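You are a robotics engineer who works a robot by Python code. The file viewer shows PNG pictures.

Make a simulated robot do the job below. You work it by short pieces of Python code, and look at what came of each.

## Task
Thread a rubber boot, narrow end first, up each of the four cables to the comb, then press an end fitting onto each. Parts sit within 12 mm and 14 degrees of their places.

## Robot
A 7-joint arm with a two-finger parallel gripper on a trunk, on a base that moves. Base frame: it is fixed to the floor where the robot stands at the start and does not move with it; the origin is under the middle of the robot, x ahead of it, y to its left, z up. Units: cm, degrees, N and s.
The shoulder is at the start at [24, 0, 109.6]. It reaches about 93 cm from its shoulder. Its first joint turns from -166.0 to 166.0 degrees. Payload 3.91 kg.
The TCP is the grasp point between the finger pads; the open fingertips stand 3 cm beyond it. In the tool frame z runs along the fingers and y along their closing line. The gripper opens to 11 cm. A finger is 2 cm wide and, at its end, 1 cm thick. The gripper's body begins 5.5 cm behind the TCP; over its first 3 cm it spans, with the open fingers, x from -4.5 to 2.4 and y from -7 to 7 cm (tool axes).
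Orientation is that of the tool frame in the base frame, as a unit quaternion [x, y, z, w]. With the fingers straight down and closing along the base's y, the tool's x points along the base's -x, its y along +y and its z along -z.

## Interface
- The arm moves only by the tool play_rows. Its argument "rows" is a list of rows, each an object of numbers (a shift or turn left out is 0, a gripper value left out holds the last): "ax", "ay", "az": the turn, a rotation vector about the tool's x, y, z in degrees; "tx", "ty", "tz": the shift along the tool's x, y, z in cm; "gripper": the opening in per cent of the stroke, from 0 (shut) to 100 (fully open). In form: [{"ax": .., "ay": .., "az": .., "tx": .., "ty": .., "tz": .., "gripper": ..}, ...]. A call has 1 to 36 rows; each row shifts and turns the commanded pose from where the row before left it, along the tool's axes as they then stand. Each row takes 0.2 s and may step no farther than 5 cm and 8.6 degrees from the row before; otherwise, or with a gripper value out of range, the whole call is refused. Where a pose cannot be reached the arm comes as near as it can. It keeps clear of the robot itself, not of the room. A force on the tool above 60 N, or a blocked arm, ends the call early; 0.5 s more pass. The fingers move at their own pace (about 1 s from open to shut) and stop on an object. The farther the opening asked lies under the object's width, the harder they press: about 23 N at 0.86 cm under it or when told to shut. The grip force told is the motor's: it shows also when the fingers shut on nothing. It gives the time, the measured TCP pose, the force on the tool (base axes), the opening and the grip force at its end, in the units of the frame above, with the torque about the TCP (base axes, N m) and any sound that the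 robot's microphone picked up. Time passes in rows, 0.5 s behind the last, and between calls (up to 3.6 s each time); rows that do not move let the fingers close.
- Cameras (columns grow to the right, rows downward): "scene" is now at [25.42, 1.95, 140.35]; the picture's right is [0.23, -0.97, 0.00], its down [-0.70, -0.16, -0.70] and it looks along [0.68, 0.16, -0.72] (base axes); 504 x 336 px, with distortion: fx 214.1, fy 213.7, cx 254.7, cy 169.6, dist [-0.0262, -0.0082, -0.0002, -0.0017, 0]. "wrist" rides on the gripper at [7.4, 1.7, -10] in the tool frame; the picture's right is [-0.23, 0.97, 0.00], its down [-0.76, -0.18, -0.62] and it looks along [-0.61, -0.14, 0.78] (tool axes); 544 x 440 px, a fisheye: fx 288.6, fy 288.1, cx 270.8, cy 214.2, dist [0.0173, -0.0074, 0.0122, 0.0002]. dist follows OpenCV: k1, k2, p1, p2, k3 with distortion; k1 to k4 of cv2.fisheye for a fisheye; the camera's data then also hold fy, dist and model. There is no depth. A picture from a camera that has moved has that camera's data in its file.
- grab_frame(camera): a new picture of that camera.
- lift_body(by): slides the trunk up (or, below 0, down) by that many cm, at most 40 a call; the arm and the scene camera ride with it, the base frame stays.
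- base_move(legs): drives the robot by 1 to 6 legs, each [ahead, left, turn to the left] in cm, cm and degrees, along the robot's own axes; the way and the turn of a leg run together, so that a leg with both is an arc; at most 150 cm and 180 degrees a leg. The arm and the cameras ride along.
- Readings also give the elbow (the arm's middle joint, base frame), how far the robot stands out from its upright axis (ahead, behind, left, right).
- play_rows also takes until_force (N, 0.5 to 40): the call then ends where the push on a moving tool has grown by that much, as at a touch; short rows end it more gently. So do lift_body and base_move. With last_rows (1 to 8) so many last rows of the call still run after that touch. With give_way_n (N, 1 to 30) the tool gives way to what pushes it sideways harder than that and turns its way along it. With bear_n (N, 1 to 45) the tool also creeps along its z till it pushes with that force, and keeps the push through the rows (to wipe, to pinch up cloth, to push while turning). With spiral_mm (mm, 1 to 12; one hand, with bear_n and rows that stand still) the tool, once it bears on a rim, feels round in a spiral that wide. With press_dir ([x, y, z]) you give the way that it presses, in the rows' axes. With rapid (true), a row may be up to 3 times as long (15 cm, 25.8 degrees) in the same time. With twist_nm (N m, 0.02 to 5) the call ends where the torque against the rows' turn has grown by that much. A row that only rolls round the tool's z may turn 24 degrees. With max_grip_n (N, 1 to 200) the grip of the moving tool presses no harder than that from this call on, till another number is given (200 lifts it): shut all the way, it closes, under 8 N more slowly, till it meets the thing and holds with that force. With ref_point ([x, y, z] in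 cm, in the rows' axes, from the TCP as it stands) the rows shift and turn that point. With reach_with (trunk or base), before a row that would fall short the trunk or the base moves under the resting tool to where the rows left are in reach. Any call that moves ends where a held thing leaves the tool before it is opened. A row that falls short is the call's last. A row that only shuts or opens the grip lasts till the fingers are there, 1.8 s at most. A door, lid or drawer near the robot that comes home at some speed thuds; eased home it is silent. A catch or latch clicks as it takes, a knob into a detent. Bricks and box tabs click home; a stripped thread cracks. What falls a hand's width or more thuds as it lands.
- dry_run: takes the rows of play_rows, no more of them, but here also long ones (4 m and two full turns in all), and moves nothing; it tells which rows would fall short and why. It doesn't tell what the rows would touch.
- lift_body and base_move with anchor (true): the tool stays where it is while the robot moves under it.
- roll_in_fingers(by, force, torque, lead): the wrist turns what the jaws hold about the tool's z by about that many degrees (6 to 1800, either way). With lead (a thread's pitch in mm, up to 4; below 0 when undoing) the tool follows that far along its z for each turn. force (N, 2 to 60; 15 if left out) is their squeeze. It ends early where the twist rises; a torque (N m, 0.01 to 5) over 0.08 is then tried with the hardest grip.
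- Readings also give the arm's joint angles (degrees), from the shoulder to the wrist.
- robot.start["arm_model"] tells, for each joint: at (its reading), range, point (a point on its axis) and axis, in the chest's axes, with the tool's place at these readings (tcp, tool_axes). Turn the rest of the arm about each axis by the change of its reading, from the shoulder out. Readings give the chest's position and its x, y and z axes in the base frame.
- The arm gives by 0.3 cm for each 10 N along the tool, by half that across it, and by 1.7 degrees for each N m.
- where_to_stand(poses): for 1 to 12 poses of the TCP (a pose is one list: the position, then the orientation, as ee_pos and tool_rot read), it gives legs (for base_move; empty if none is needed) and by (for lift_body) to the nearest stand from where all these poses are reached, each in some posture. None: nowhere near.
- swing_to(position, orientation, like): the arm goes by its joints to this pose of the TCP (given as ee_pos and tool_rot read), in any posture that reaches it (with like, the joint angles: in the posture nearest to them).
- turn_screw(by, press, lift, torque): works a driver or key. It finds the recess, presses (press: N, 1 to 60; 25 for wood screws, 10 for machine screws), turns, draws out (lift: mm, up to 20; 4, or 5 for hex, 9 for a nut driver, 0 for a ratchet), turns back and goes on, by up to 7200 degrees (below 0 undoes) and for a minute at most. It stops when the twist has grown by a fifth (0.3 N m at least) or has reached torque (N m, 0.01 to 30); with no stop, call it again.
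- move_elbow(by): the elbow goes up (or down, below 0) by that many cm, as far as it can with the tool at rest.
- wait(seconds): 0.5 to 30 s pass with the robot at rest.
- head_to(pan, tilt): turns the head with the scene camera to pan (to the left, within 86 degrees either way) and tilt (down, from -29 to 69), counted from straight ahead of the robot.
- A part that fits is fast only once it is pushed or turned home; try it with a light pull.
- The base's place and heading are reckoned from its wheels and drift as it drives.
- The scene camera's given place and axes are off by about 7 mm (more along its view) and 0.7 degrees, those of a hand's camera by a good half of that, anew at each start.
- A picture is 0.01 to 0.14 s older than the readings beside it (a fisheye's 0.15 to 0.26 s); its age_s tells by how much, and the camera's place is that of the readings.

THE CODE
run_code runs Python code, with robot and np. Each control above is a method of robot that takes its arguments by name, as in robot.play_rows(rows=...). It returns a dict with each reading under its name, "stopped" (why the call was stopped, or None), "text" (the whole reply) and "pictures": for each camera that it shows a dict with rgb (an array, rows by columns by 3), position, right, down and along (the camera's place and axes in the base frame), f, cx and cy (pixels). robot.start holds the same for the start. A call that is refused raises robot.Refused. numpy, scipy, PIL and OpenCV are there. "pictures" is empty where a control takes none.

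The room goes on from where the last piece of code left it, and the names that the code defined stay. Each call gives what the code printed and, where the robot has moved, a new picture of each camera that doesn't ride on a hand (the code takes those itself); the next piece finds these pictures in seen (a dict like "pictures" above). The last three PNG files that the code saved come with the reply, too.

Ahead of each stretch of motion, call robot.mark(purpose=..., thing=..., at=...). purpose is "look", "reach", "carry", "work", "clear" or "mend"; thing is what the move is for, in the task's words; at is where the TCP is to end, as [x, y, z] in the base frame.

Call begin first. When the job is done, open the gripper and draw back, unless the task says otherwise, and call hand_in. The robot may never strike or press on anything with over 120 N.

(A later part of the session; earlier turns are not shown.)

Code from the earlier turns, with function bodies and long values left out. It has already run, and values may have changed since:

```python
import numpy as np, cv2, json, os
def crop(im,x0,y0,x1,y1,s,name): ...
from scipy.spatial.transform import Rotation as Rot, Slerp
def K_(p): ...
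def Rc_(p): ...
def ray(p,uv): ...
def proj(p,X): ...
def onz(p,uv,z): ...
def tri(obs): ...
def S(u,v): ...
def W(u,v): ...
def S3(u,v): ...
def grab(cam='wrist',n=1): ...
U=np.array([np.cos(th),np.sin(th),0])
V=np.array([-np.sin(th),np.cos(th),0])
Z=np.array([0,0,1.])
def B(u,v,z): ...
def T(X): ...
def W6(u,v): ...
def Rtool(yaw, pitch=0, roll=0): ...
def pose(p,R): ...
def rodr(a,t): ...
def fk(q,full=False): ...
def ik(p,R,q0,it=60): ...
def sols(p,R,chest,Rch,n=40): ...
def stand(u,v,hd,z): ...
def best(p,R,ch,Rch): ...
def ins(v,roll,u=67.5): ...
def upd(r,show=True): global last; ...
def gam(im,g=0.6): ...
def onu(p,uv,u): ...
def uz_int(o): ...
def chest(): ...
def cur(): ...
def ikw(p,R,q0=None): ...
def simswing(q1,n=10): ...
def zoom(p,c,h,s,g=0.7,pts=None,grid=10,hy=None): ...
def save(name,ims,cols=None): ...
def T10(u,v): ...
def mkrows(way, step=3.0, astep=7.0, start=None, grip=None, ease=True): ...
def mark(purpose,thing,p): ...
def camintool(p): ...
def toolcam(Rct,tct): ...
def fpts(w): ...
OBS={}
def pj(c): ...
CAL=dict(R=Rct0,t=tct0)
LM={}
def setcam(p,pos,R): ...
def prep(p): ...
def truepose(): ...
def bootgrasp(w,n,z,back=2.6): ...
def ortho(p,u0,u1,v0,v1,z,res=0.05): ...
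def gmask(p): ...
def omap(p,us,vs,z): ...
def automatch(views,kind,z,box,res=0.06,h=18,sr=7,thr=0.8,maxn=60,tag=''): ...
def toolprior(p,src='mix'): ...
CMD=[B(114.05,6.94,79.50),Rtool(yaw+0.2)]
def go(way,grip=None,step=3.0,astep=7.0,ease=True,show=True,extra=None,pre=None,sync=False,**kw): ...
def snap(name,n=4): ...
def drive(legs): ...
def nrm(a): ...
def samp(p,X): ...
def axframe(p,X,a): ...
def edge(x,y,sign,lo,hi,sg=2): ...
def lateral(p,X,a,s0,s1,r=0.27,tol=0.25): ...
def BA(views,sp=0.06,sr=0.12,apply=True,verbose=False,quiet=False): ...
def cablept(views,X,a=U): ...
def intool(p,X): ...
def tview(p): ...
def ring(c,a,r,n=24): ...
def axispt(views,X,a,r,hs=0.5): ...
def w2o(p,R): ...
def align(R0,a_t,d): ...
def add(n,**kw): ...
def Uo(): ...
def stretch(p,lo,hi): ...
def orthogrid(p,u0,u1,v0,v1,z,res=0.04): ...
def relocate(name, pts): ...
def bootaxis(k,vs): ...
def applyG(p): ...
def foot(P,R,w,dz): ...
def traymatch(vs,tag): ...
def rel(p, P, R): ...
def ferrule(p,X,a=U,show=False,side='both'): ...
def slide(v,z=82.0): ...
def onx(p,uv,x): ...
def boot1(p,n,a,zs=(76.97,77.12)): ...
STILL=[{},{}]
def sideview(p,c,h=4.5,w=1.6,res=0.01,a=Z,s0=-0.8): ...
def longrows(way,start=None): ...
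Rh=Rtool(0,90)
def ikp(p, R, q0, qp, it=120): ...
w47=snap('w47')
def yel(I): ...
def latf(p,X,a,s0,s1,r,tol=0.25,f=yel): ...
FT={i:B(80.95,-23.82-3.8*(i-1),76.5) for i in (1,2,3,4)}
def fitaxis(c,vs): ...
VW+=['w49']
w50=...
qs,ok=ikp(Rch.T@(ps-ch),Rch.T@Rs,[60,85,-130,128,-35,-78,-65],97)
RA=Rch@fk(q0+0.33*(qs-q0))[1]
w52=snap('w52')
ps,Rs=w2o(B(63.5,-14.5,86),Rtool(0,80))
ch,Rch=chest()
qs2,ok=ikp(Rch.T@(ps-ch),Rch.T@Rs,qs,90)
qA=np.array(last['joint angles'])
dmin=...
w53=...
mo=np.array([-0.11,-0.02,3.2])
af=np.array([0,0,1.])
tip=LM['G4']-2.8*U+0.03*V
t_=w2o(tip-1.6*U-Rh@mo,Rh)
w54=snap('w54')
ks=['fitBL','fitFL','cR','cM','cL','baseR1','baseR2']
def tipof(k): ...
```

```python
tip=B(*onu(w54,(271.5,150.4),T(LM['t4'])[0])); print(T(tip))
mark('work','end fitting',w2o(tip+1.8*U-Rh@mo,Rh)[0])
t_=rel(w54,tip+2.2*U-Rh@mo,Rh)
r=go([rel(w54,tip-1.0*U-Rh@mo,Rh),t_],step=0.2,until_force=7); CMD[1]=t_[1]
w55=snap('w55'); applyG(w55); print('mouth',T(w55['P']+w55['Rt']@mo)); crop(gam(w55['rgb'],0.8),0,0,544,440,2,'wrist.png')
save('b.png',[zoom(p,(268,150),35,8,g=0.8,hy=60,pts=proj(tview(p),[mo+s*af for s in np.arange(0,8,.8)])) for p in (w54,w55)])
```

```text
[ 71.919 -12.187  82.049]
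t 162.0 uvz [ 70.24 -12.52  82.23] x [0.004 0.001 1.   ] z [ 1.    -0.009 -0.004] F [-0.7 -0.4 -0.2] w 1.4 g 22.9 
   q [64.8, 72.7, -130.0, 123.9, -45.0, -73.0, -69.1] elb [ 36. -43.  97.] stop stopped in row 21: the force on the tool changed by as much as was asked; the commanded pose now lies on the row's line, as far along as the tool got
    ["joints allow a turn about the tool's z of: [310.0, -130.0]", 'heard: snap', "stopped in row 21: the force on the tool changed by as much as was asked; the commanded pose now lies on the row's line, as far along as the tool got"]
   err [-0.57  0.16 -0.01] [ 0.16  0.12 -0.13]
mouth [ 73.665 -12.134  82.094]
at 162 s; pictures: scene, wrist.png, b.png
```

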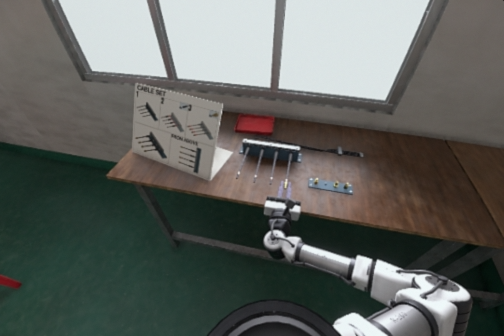

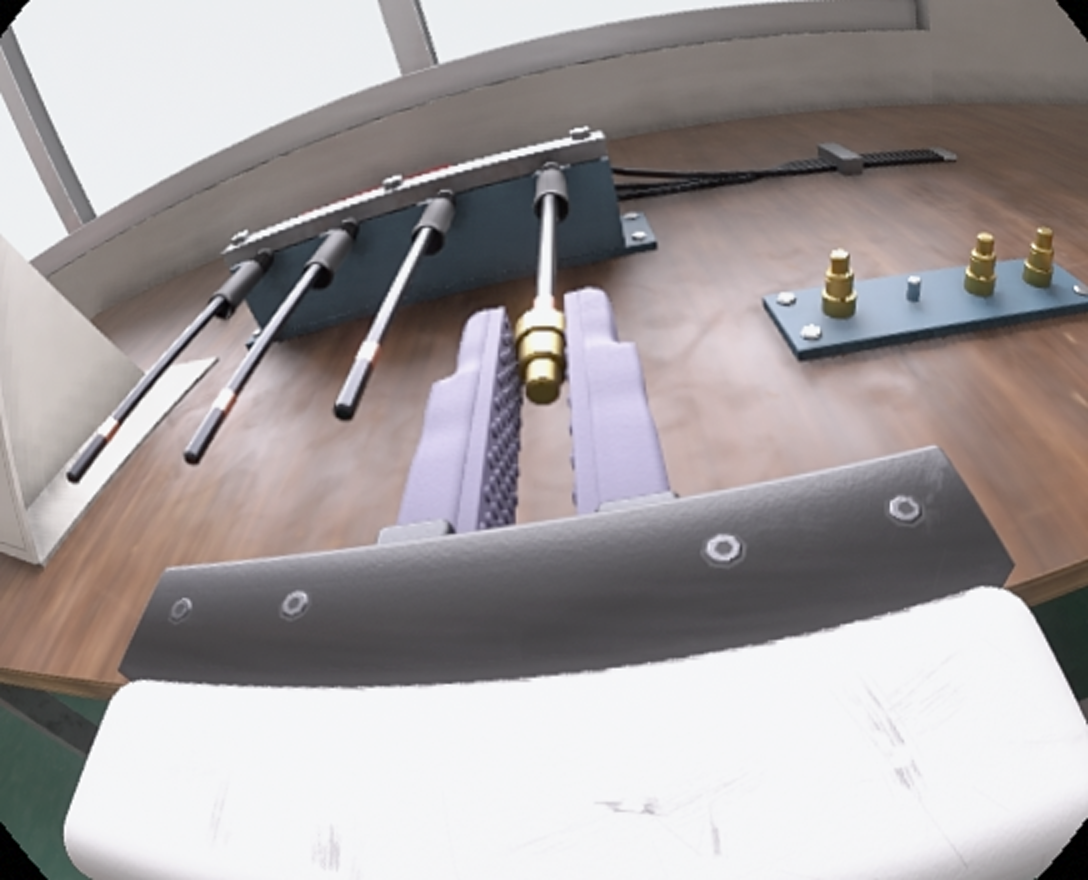

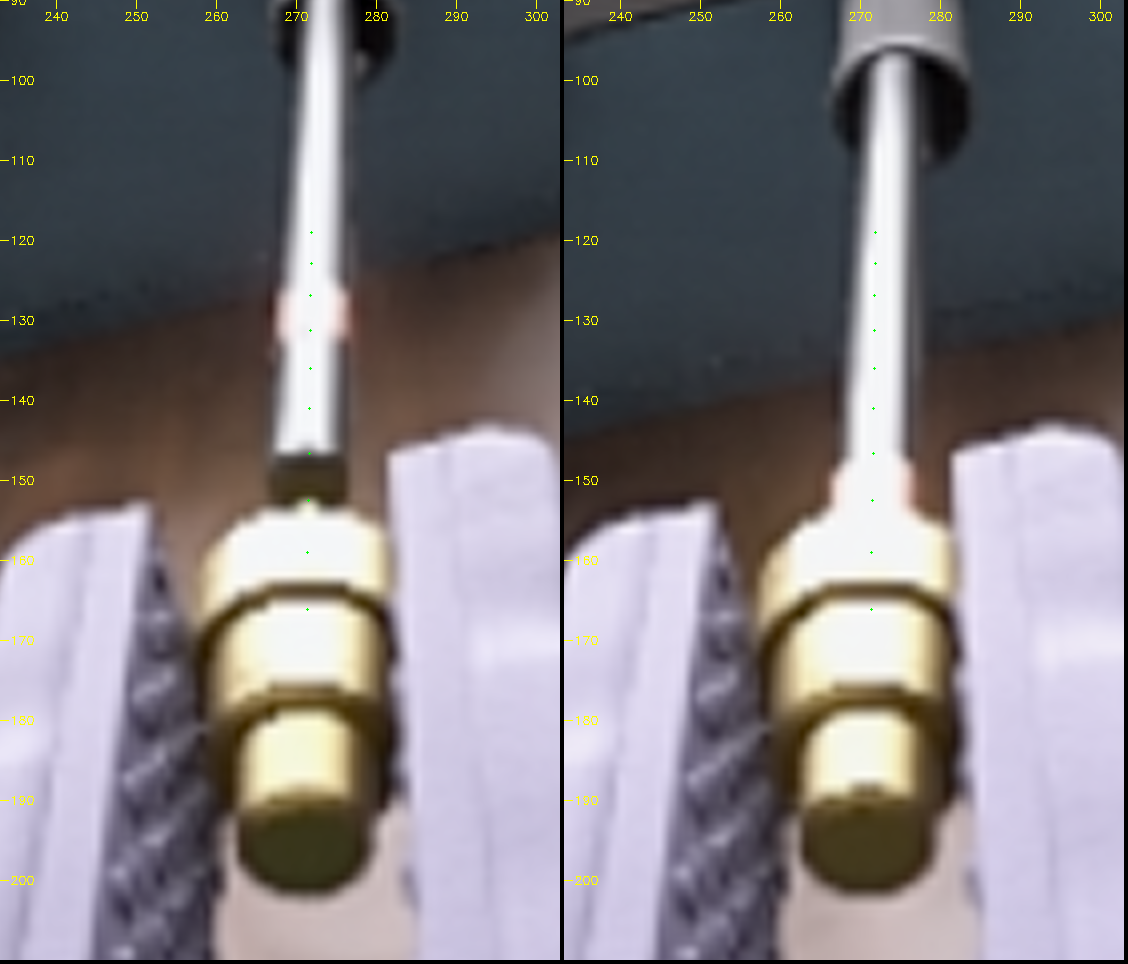

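```python
def pull():
    p0=cur()[0]; Rk=CMD[1]
    r=upd(robot.play_rows(rows=[{'tz':-0.08}]*7,until_force=4)); CMD[0]=cur()[0]; print('   pulled back',T(cur()[0]-p0).round(2)); return r
r=pull()
w56=snap('w56'); save('b.png',[zoom(p,(268,150),35,8,g=0.8,hy=60) for p in (w55,w56)])
```

```text
t 163.3 uvz [ 70.07 -12.57  82.24] x [0.002 0.001 1.   ] z [ 1.    -0.009 -0.002] F [-1.7 -0.2  1. ] w 1.4 g 23.0 
   q [65.0, 72.7, -130.2, 123.9, -45.3, -73.0, -68.9] elb [ 36. -43.  97.] stop stopped in row 4: the force on the tool changed by as much as was asked; the commanded pose now lies on the row's line, as far along as the tool got
    ["joints allow a turn about the tool's z of: [310.0, -130.0]", 'heard: pop', "stopped in row 4: the force on the tool changed by as much as was asked; the commanded pose now lies on the row's line, as far along as the tool got"]
   pulled back [-0.16 -0.05  0.01]
at 163 s; pictures: scene, b.png
```

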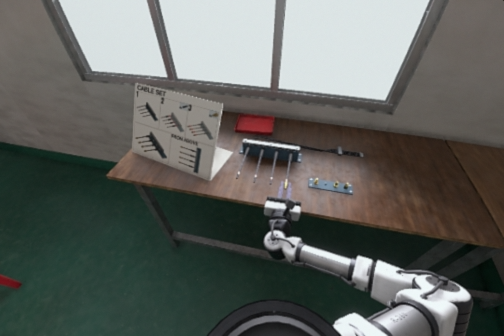

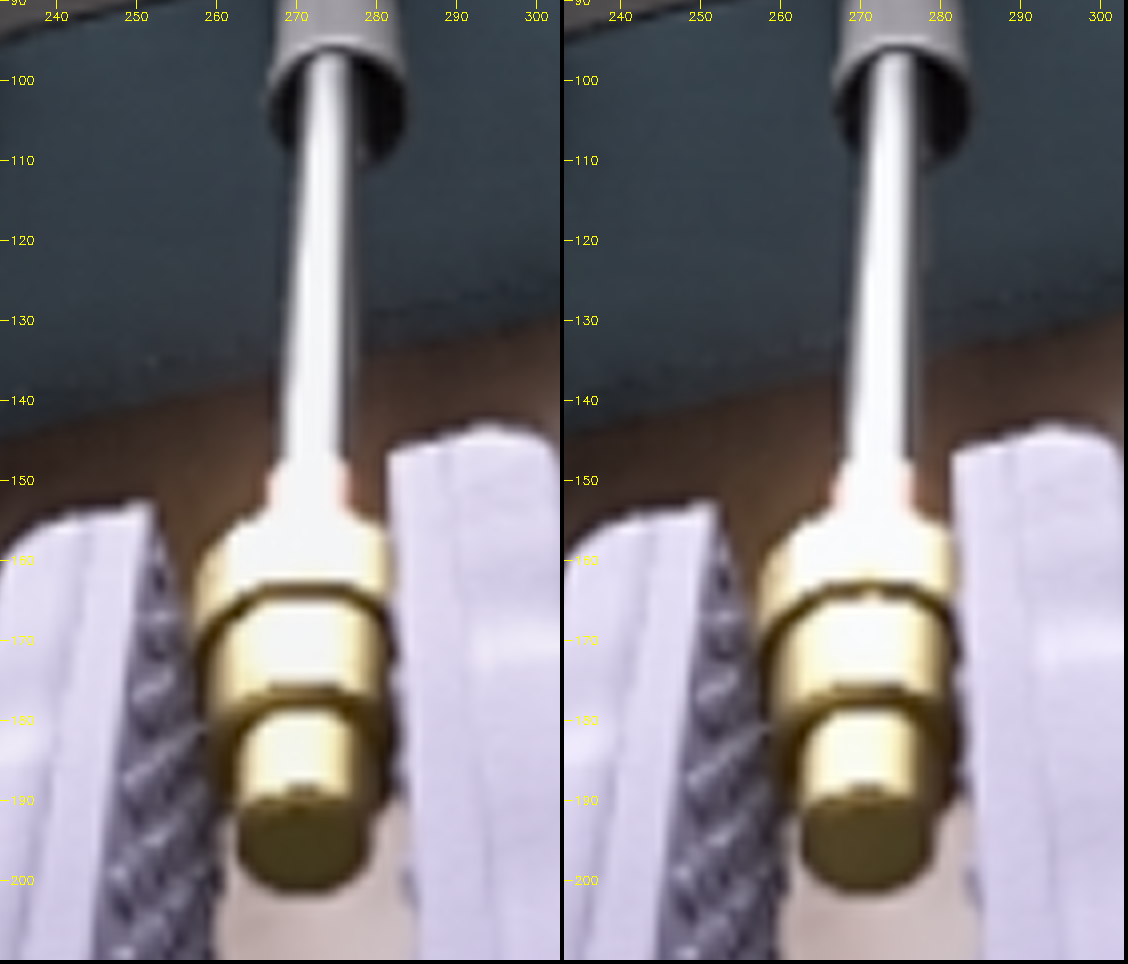

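```python
mark('mend','end fitting',CMD[0]-2.9*Uo())
r=go([(CMD[0]-2.9*Uo(),CMD[1])],step=0.3,until_force=8,extra=STILL)
w57=snap('w57'); applyG(w57); print('mouth',T(w57['P']+w57['Rt']@mo))
save('b.png',[zoom(p,(268,150),35,8,g=0.8,hy=60,pts=proj(tview(p),[mo+s*af for s in np.arange(0,8,.8)])) for p in (w54,w57)])
LM['t2']=B(*onu(w54,(115.3,195.5),71.92)); print(T(LM['t2']))
def checkview(p,ks=(1,2,3,4)):
    save('a.png',[zoom(p,proj(p,LM['t%d'%k]),12,13,g=0.7,grid=5,pts=proj(p,np.r_[ring(LM['t%d'%k],U,.28,16),[LM['t%d'%k]]])) for k in ks]+[zoom(p,proj(p,LM[k]),12,13,g=1.3,grid=5,pts=proj(p,ring(LM[k],Z,.36,12))) for k in ('fitBL','fitFL','cR','cL')],4)
checkview(w57)
```

```text
t 166.2 uvz [ 67.32 -12.62  82.19] x [0.003 0.001 1.   ] z [ 1.    -0.003 -0.003] F [0.9 0.9 0. ] w 1.4 g 22.7 
   q [67.2, 72.8, -133.4, 127.7, -47.7, -75.4, -69.7] elb [ 35. -44.  97.] stop None
    ['mean force: [0.08, 0.16, -0.43]', "joints allow a turn about the tool's z of: [220.0, -120.0]"]
   err [ 0.15 -0.07 -0.05] [0.15 0.04 0.2 ]
mouth [ 70.735 -12.164  82.1  ]
[71.92  -0.733 81.655]
at 166 s; pictures: scene, b.png, a.png
```

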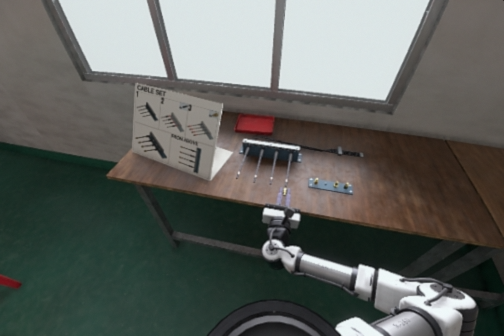

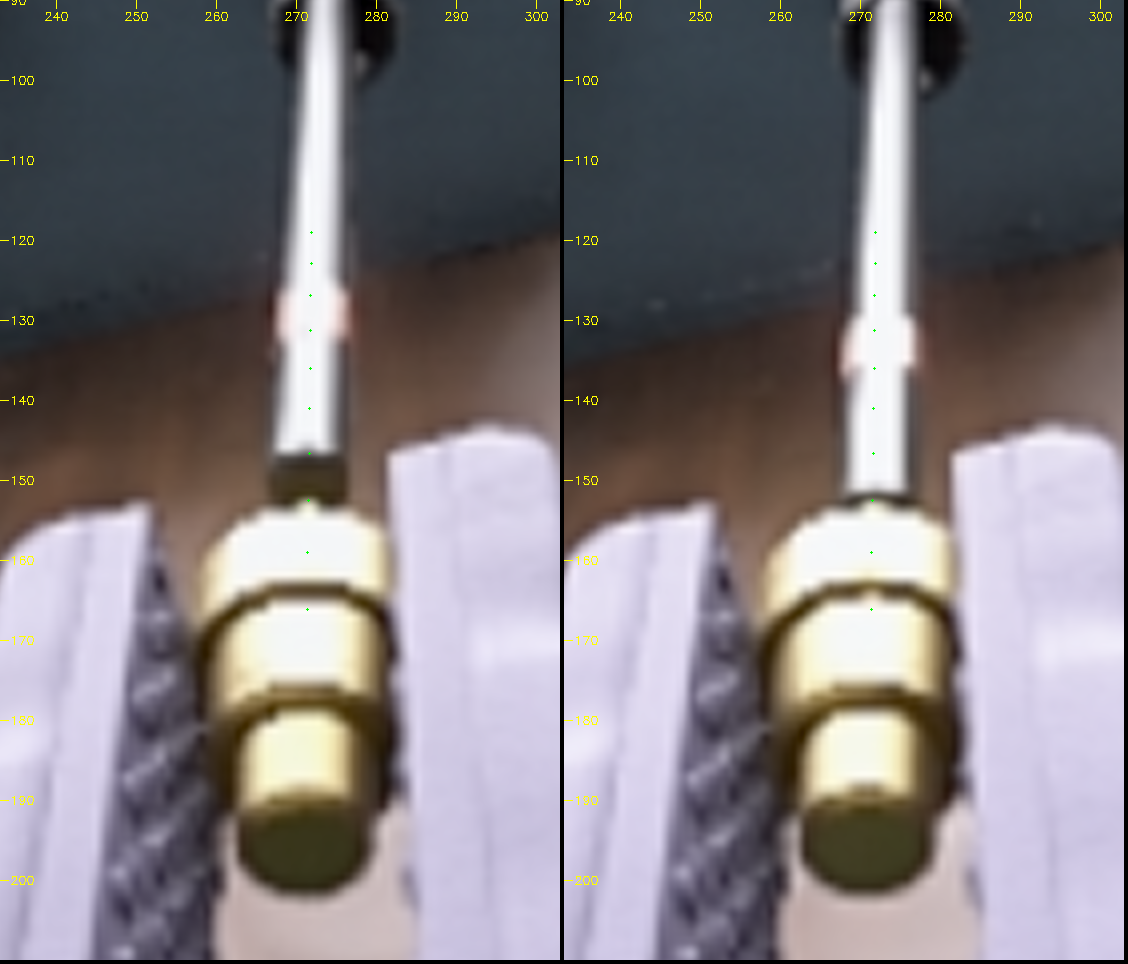

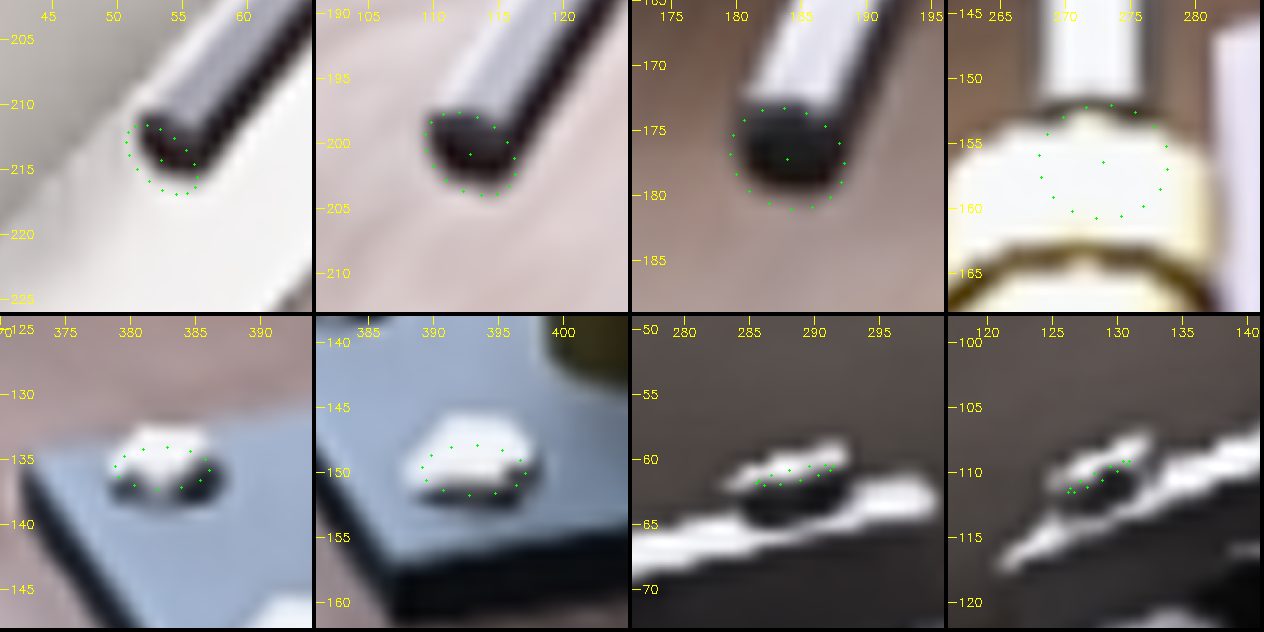

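```python
mark('work','end fitting',CMD[0]+3.0*Uo()); Rk=CMD[1]
r=go([(CMD[0]+2.5*Uo(),CMD[1])],step=0.2,ease=False,extra=[{'tz':0.08}]*13,until_force=12); CMD[0]=cur()[0]; CMD[1]=Rk
w58=snap('w58'); applyG(w58); print('mouth',T(w58['P']+w58['Rt']@mo)); print(r['moment'])
save('b.png',[zoom(p,(268,140),35,8,g=0.8,hy=70) for p in (w55,w58)])
```

```text
t 171.8 uvz [ 70.3  -12.63  82.33] x [0.005 0.002 1.   ] z [ 1.    -0.01  -0.005] F [-1.5 -0.6  0.8] w 1.4 g 22.2 
   q [64.8, 72.6, -129.9, 123.9, -45.0, -73.0, -69.2] elb [ 37. -43.  97.] stop stopped in row 26: the force on the tool changed by as much as was asked; the commanded pose now lies on the row's line, as far along as the tool got
    ["joints allow a turn about the tool's z of: [310.0, -130.0]", 'heard: snap', "stopped in row 26: the force on the tool changed by as much as was asked; the commanded pose now lies on the row's line, as far along as the tool got"]
   err [ 0.62 -0.06  0.09] [ 0.08  0.14 -0.21]
mouth [ 73.699 -12.192  82.154]
[0.01, 0.1, -0.05]
at 172 s; pictures: scene, b.png
```

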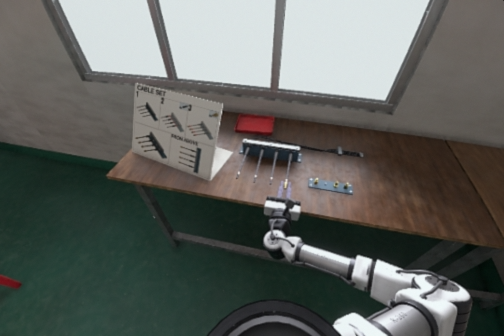

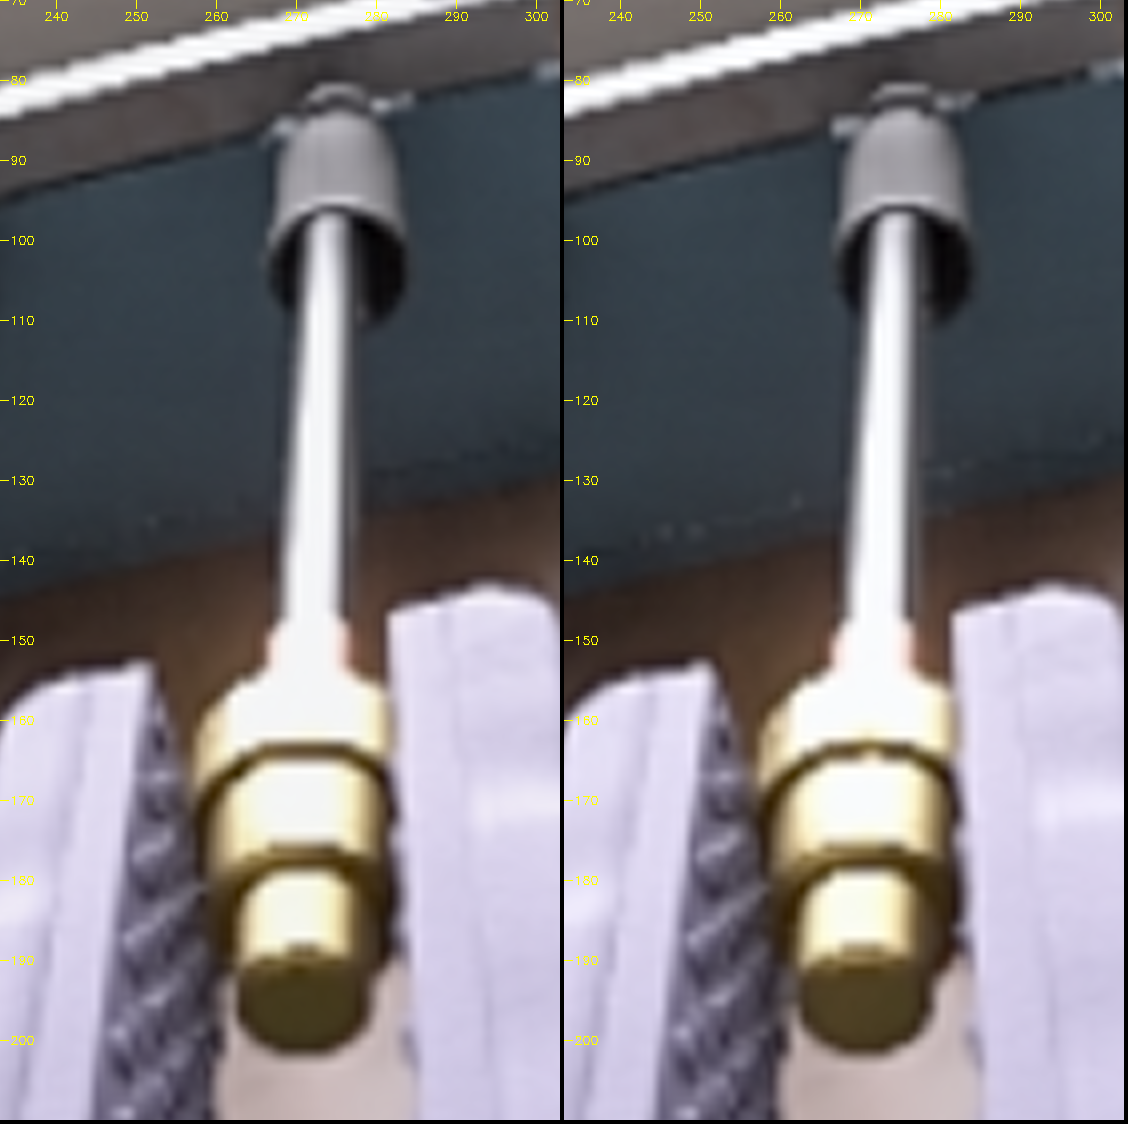

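```python
def pull():
    p0=cur()[0]
    r=upd(robot.play_rows(rows=[{'tz':-0.02}]*10,until_force=1.5)); CMD[0]=cur()[0]; print('   pulled back',T(cur()[0]-p0).round(2)); return r
r=pull()
```

```text
t 173.5 uvz [ 70.19 -12.58  82.15] x [0.003 0.002 1.   ] z [ 1.    -0.007 -0.003] F [-0.2 -0.5 -0.8] w 1.4 g 22.9 
   q [65.0, 72.7, -130.0, 123.8, -45.2, -72.9, -69.0] elb [ 37. -43.  97.] stop stopped in row 6: the force on the tool changed by as much as was asked; the commanded pose now lies on the row's line, as far along as the tool got
    ["joints allow a turn about the tool's z of: [310.0, -130.0]", "stopped in row 6: the force on the tool changed by as much as was asked; the commanded pose now lies on the row's line, as far along as the tool got"]
   pulled back [-0.11  0.05 -0.18]
at 173 s; pictures: scene
```

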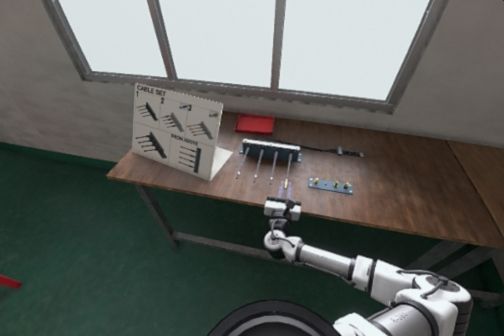

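```python
mark('clear','end fitting',CMD[0]+B(-4,0,1.5))
r=go([(CMD[0]+B(-4,0,1.5),CMD[1])],pre=[{'gripper':23}],step=1.5)
w59=snap('w59'); applyG(w59); crop(gam(w59['rgb'],0.8),0,0,544,440,2,'wrist.png')
def bez(P,R0,R1,n=14,r0=0.0,r1=1.0):
    P=np.array(P); sl=Slerp([0,1],Rot.from_matrix([R0,R1])); out=[]
    for s in np.linspace(0,1,n+1)[1:]:
        Q=P
        while len(Q)>1: Q=(1-s)*Q[:-1]+s*Q[1:]
        out.append((Q[0],sl(np.clip((s-r0)/(r1-r0),0,1)).as_matrix()))
    return out
HP=np.array([[x,y,z] for x in (-1,1) for y in (-2.6,0,2.6) for z in (3.2,1,-2,-5)]+[[x,y,z] for x in (-4.5,-1,2.4) for y in (-7,-3,0,3,7) for z in (-5.5,-9,-14)]+[[10,y,z] for y in (-1,4.5) for z in (-8,-13)])
def clear(way):
    out=[]
    for p,R in way:
        X=T(p+HP@R.T); d=min(np.sqrt(np.maximum(70.7-X[:,0],0)**2+(X[:,1]-v)**2+(X[:,2]-82)**2).min() for v in (5.3,-1.2,-7.1,-12.7)); zt=X[X[:,0]>66,2]; out.append((round(float(d),1),round(float(zt.min()),1) if len(zt) else None))
    return out
Rp=Rtool(-90); FT[1]=fitaxis(FT[1],['w14','w22','w46','w48'])
tg=w2o(FT[1]+6.45*Z,Rp)
way=bez([CMD[0],B(64,-17,90),B(78,-24,91),tg[0]],CMD[1],tg[1],r1=0.93); print(clear(way))
print(robot.dry_run(rows=mkrows(way,start=tuple(CMD)))['text'])
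```

```text
t 175.5 uvz [ 66.07 -12.55  83.64] x [0.003 0.001 1.   ] z [ 1.    -0.003 -0.003] F [ 0.1 -0.  -0.5] w 2.52 g 0.0 
   q [68.4, 73.9, -133.3, 131.2, -47.0, -76.5, -71.3] elb [ 35. -44.  97.] stop None
    ["joints allow a turn about the tool's z of: [200.0, -120.0]"]
   err [-0.11  0.03 -0.01] [0.15 0.04 0.2 ]
axis [ 80.94 -23.78  76.95] [1.41, 1.44, 1.43, 1.48] [ 0.    0.   -0.01 -0.  ]
[(2.6, 83.4), (3.1, 84.0), (3.8, 84.5), (4.8, 84.8), (5.8, 85.0), (6.8, 85.0), (7.6, 84.9), (8.4, 84.7), (9.0, 84.4), (9.4, 83.9), (9.8, 83.2), (10.2, 82.4), (10.4, 81.3), (9.5, 79.8)]
every row is in reach
at 176 s; pictures: scene, wrist.png
```

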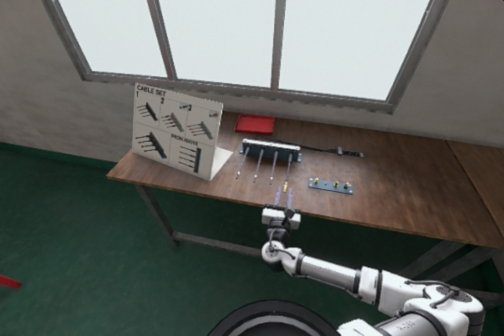

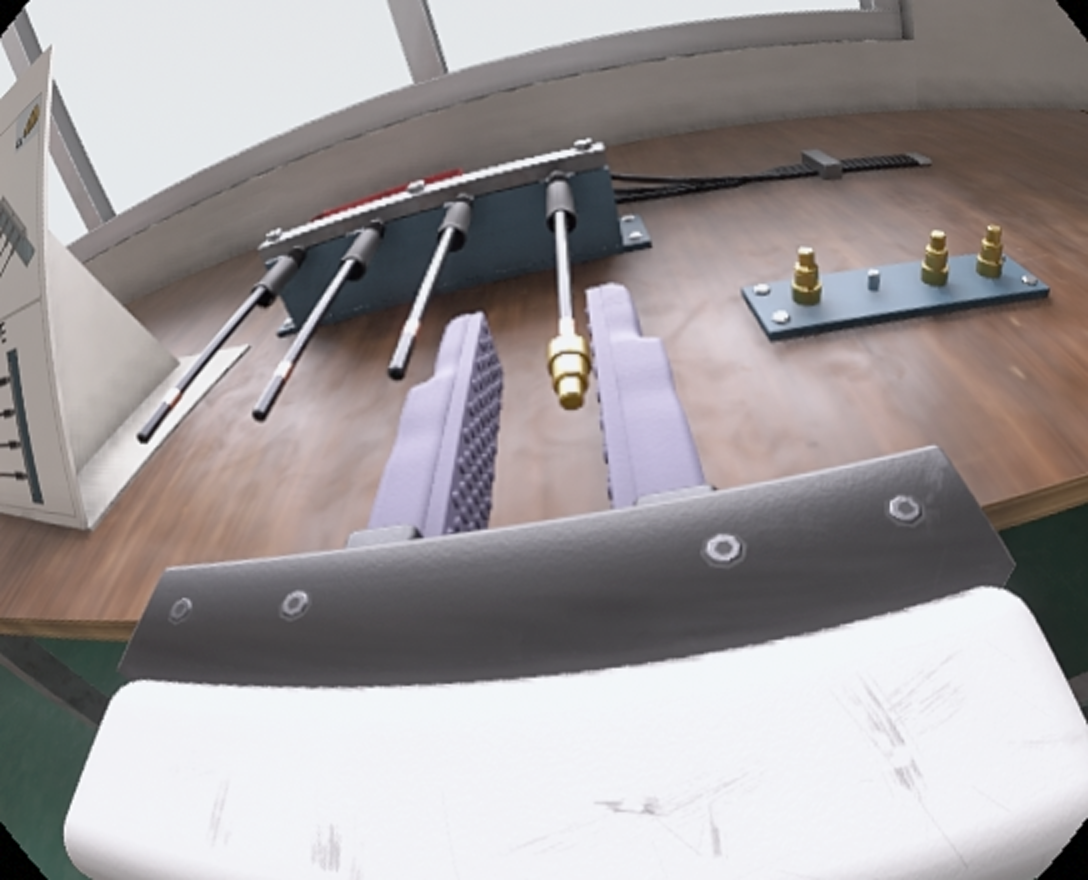

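```python
mark('reach','end fitting',w2o(FT[1]+3.15*Z,Rp)[0])
r=go(way,extra=STILL)
w60=snap('w60'); applyG(w60); VW+=['w60']
automatch(['w14','w46','w47','w48','w49','w60'],'table',CAL['zt'],(67,95,-48,-10),tag='o',h=14,maxn=30); BA(VW,sp=0.1)
crop(gam(w60['rgb'],0.8),0,0,544,440,2,'wrist.png')
FT[1]=fitaxis(FT[1],['w14','w46','w48','w60']); print(intool(w60,FT[1]))
```

```text
t 180.6 uvz [ 80.49 -24.17  83.05] x [-0.006 -1.     0.002] z [ 0.001 -0.002 -1.   ] F [-1.1  0.8 -0.2] w 2.52 g 0.1 
   q [44.3, 68.3, -69.8, 74.9, 63.2, -102.2, -67.0] elb [ 47. -35.  97.] stop None
    ['mean force: [-0.24, -0.07, 0.16]', "joints allow a turn about the tool's z of: [250.0, -110.0]"]
   err [-0.15  0.08  0.08] [-0.09 -0.07  0.01]
table 30 {'w14': 11, 'w46': 15, 'w47': 12, 'w48': 20, 'w49': 19, 'w60': 11}
cost 355.5 n 1220 cal [-0.551 -0.665  0.18  -0.173  0.107 -0.108  0.093 -0.013  0.002 75.972] rms 0.138 grp 0.36 [ 0.22  0.47 -0.03]
   w47 [-0.08 -0.06  0.04  0.   -0.04 -0.1 ] [ 75.4  -13.04  90.41]
   w48 [ 0.05  0.02  0.03 -0.01  0.03 -0.01] [ 80.88 -27.73  83.02]
   w49 [-0.   -0.06  0.04 -0.07 -0.02  0.14] [ 80.98 -27.54  79.71]
   w60 [ 0.16 -0.03 -0.11  0.08  0.03 -0.06] [ 80.88 -23.67  82.98]
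axis [ 80.88 -23.77  76.95] [1.42, 1.44, 1.5, 1.52] [ 0.03  0.02 -0.02  0.03]
[0.109 0.011 6.477]
at 181 s; pictures: scene, wrist.png
```

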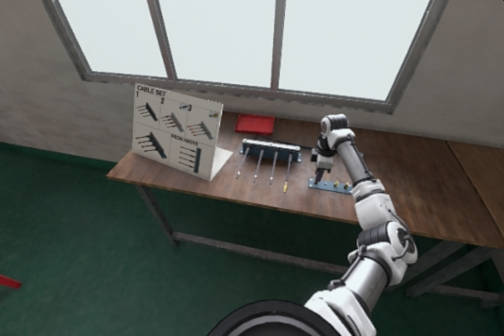

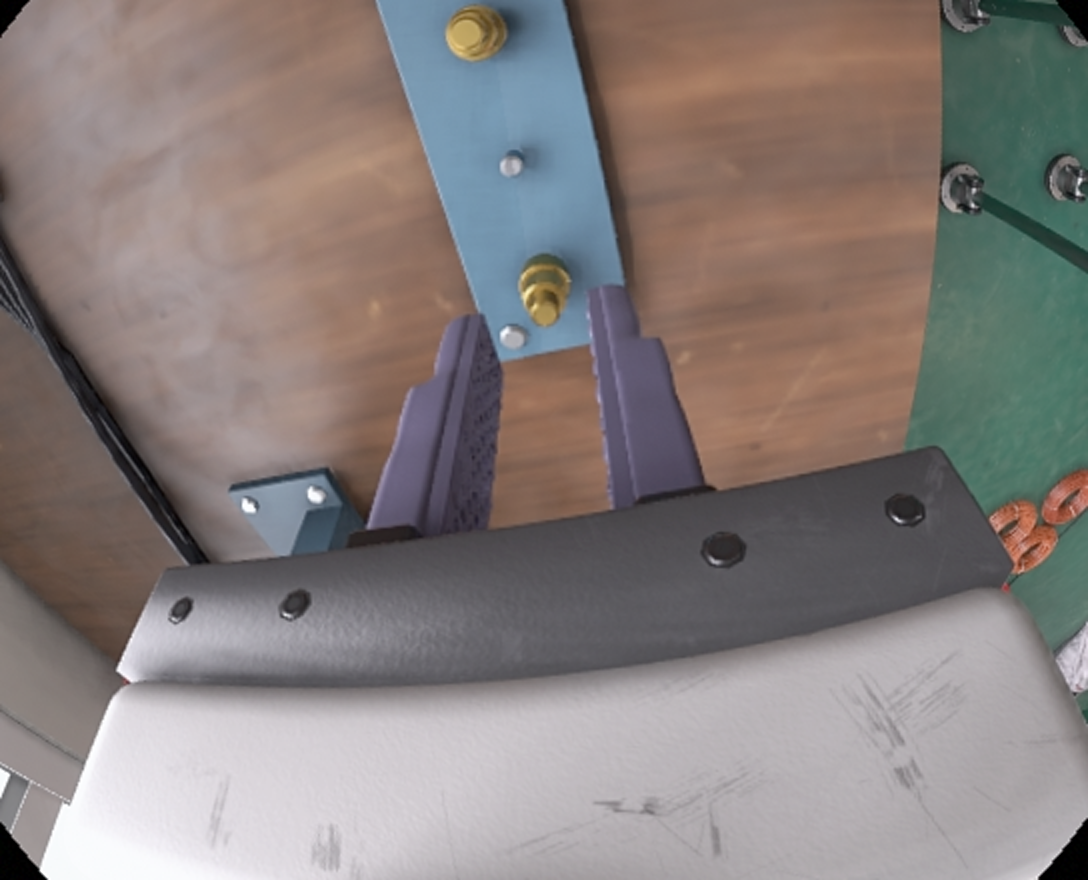

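```python
def pickfit(k,pa,n1,n2,tag):
    Pg=FT[k]+3.15*Z
    r=go([rel(pa,Pg+2.2*Z,Rp),rel(pa,Pg,Rp)],step=0.5,until_force=5,extra=[{}])
    p=snap(n1); applyG(p); VW.append(n1)
    automatch(['w2','w46','w48','w49']+VW[-2:],'table',CAL['zt'],(67,95,-55,-10),tag=tag,h=14,maxn=30); BA(VW,sp=0.1); m_=intool(p,FT[k]); print('in hand',m_)
    if abs(m_[1])<0.2 and m_[2]<3.33:
        upd(robot.play_rows(rows=[{'gripper':0},{}])); q=snap(n2)
        pts=proj(tview(p),np.r_[ring(mo1,Z,.66),ring(mo1-2.7*Z,Z,.36,12)])
        save('b.png',[zoom(x,(272,178),20,10,g=0.8,hy=32,pts=pts,grid=5) for x in (w50,p,q)])
    return m_
mo1=mo.copy(); FT[1]=FT[1]+0.03*U
m_=pickfit(1,w60,'w61','w62','o')
```

```text
t 182.8 uvz [ 80.6  -24.37  79.81] x [-0.006 -1.     0.   ] z [ 0.  0. -1.] F [-0.1 -0.4  0.6] w 2.52 g 0.1 
   q [44.4, 65.8, -71.1, 73.4, 61.1, -99.5, -68.2] elb [ 46. -35.  96.] stop None
    ["joints allow a turn about the tool's z of: [250.0, -100.0]"]
   err [-0.06 -0.02  0.17] [ 0.07 -0.08 -0.13]
table 30 {'w2': 11, 'w46': 15, 'w48': 22, 'w49': 16, 'w60': 11, 'w61': 7}
cost 343.1 n 1214 cal [-0.532 -0.678  0.173 -0.179  0.109 -0.11   0.093 -0.013  0.002 75.961] rms 0.136 grp 0.36 [ 0.21  0.47 -0.01]
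   w48 [ 0.05  0.01  0.01 -0.01  0.03 -0.03] [ 80.88 -27.74  83.03]
   w49 [ 0.01 -0.06  0.01 -0.06 -0.02  0.12] [ 80.98 -27.54  79.71]
   w60 [ 0.05 -0.09 -0.07  0.12 -0.    0.04] [ 80.92 -23.7   83.09]
   w61 [ 0.01  0.02  0.01 -0.05  0.05 -0.01] [ 80.88 -23.89  79.83]
in hand [-0.127 -0.028  3.326]
t 183.8 uvz [ 80.54 -24.27  79.84] x [-0.006 -1.     0.   ] z [ 0.  0. -1.] F [ 0.4 -0.   0.3] w 1.39 g 22.7 
   q [44.4, 65.8, -71.1, 73.6, 61.1, -99.6, -68.1] elb [ 46. -35.  96.] stop None
    ['mean force: [0.2, 0.16, 0.26]', "joints allow a turn about the tool's z of: [250.0, -100.0]"]
at 184 s; pictures: scene, b.png
```

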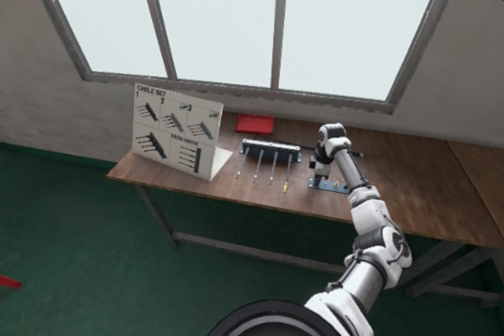

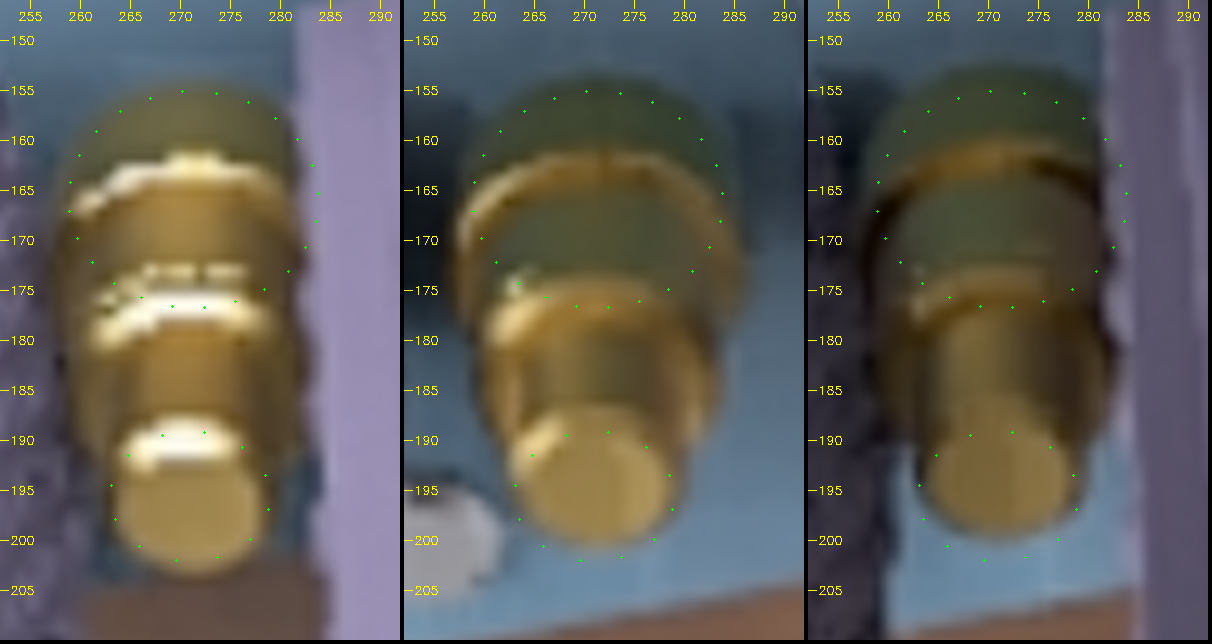

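```python
mo=np.array([-0.045,-0.01,3.33])
def carryfit(k,name,Rk=Rh,d=U):
    tg=w2o(LM['t%d'%k]-1.7*d-Rk@mo,Rk); mark('carry','end fitting',tg[0]); p0=CMD[0]+2.0*Z; v=T(tg[0])[1]
    way=[(p0,CMD[1])]+bez([p0,p0+B(-1,0,10),B(62,v-5,91),tg[0]],CMD[1],tg[1],r0=0.05,r1=0.97); c=clear(way); print(c)
    assert min(a for a,b in c[:-2])>2.4
    rows0=[{'tz':-0.4},{'tz':-0.7}]; CMD[0]=CMD[0]-1.1*CMD[1][:,2]
    r=go(way,pre=rows0,extra=STILL)
    p=snap(name); applyG(p); print('mouth',T(p['P']+p['Rt']@mo),'tip',T(LM['t%d'%k])); crop(gam(p['rgb'],0.8),0,0,544,440,2,'wrist.png')
    save('b.png',[zoom(x,(268,155),35,8,g=0.8,hy=55,pts=proj(tview(x),[m+s*af for s in np.arange(0,8,.85)])) for x,m in ((w54,mo1),(p,mo))]); checkview(p); return p
w63=carryfit(3,'w63')
```

```text
[(8.8, 78.4), (9.8, 80.3), (10.0, 81.7), (9.4, 82.9), (8.7, 83.8), (7.9, 84.5), (7.0, 85.0), (6.2, 85.3), (5.4, 85.3), (4.5, 85.2), (3.7, 84.9), (3.5, 84.3), (2.7, 83.6), (2.1, 82.5), (1.3, 81.1)]
t 188.7 uvz [66.66 -7.11 82.09] x [-0.001  0.002  1.   ] z [ 1.    -0.004  0.001] F [ 0.1  0.1 -0.4] w 1.39 g 22.4 
   q [48.2, 79.4, -136.5, 127.3, -39.2, -92.7, -62.9] elb [ 45. -38. 101.] stop None
    ['mean force: [0.08, 0.46, 0.25]', "joints allow a turn about the tool's z of: [290.0, -120.0]"]
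   err [ 0.   -0.04  0.02] [-0.09 -0.07  0.16]
mouth [70.204 -6.686 82.018] tip [71.914 -6.674 82.016]
at 189 s; pictures: scene, wrist.png, b.png, a.png
```

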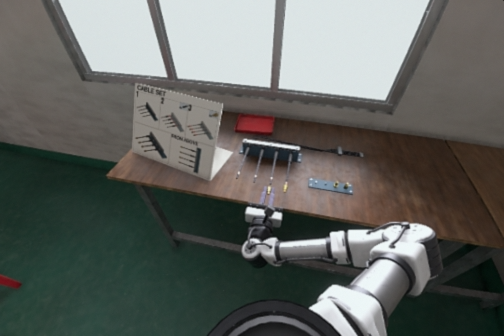

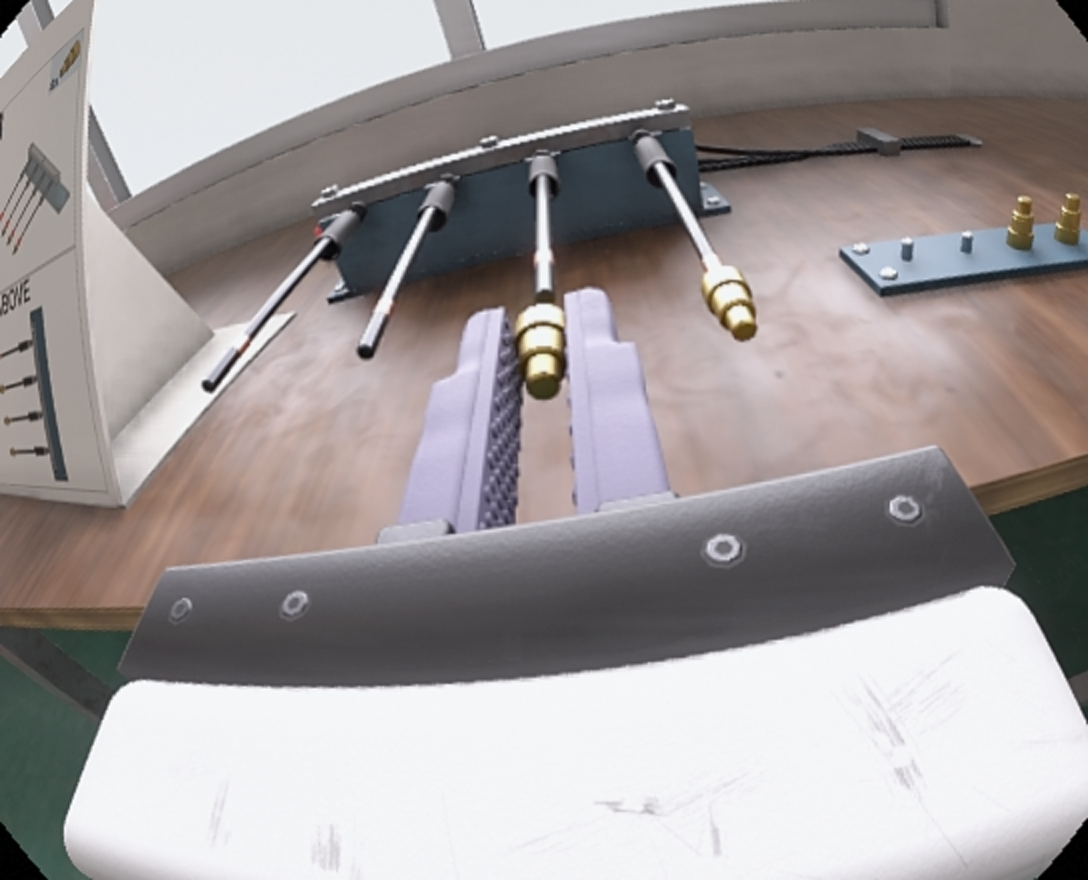

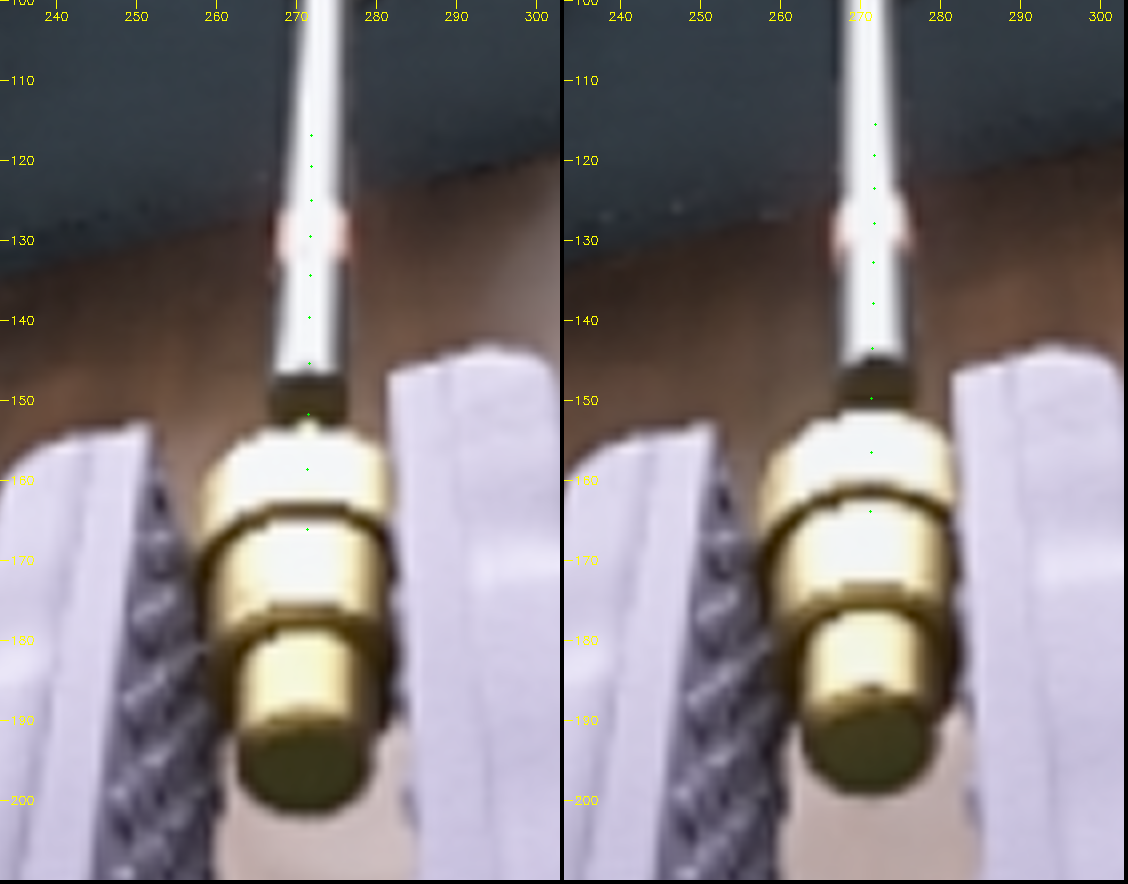

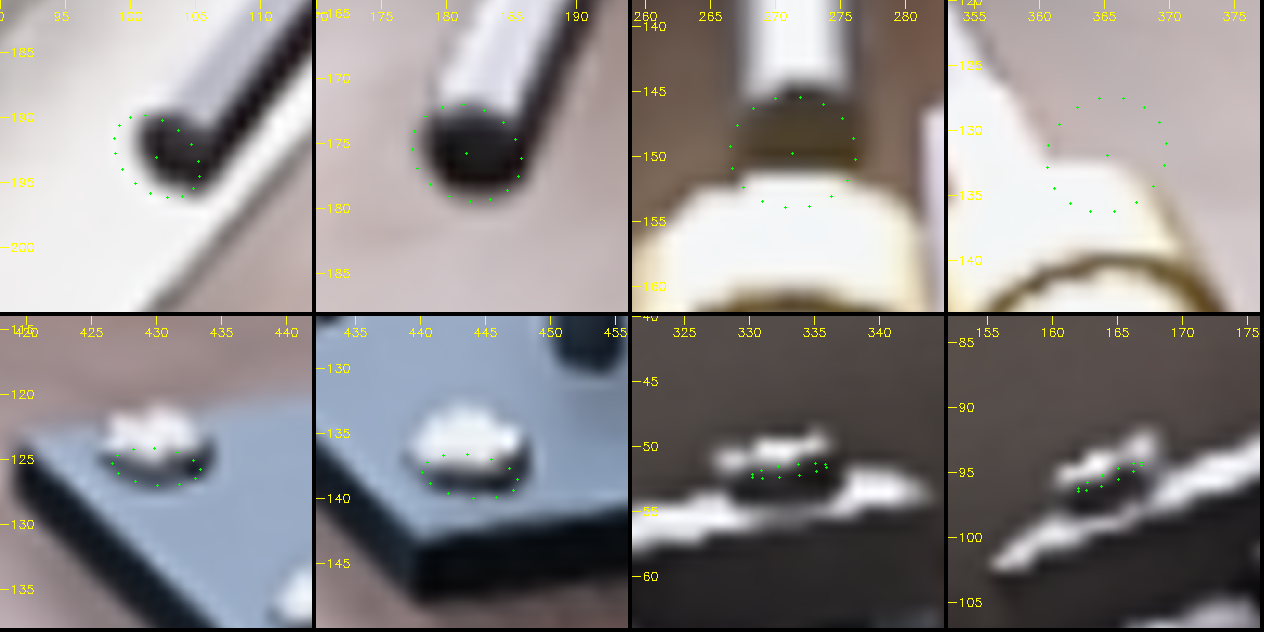

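```python
def pressfit(p,uv,name,Rk=Rh,d=U):
    tip=B(*onu(p,uv,71.915)); print('tip',T(tip))
    mark('work','end fitting',w2o(tip+1.75*d-Rk@mo,Rk)[0])
    t_=rel(p,tip+1.4*d-Rk@mo,Rk)
    r=go([rel(p,tip-1.0*d-Rk@mo,Rk),t_],step=0.2,ease=False,extra=[{'tz':0.09}]*10,until_force=10); CMD[0]=cur()[0]; CMD[1]=t_[1]
    q=snap(name); applyG(q); print('mouth',T(q['P']+q['Rt']@mo))
    save('b.png',[zoom(x,(268,140),35,8,g=0.8,hy=70) for x in (w58,q)]); return r
r=pressfit(w63,(271.7,148.8),'w64')
```

```text
tip [71.915 -6.708 82.07 ]
t 194.7 uvz [70.14 -6.97 82.18] x [-0.001  0.003  1.   ] z [ 1.    -0.01   0.001] F [-0.7  0.7 -0.1] w 1.39 g 23.2 
   q [47.0, 79.8, -133.1, 122.9, -36.2, -88.8, -62.2] elb [ 46. -37. 101.] stop stopped in row 26: the force on the tool changed by as much as was asked; the commanded pose now lies on the row's line, as far along as the tool got
    ["joints allow a turn about the tool's z of: [300.0, -130.0]", 'heard: snap', "stopped in row 26: the force on the tool changed by as much as was asked; the commanded pose now lies on the row's line, as far along as the tool got"]
   err [0.38 0.15 0.05] [-0.26 -0.13 -0.03]
mouth [73.674 -6.603 82.15 ]
at 195 s; pictures: scene, b.png
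```

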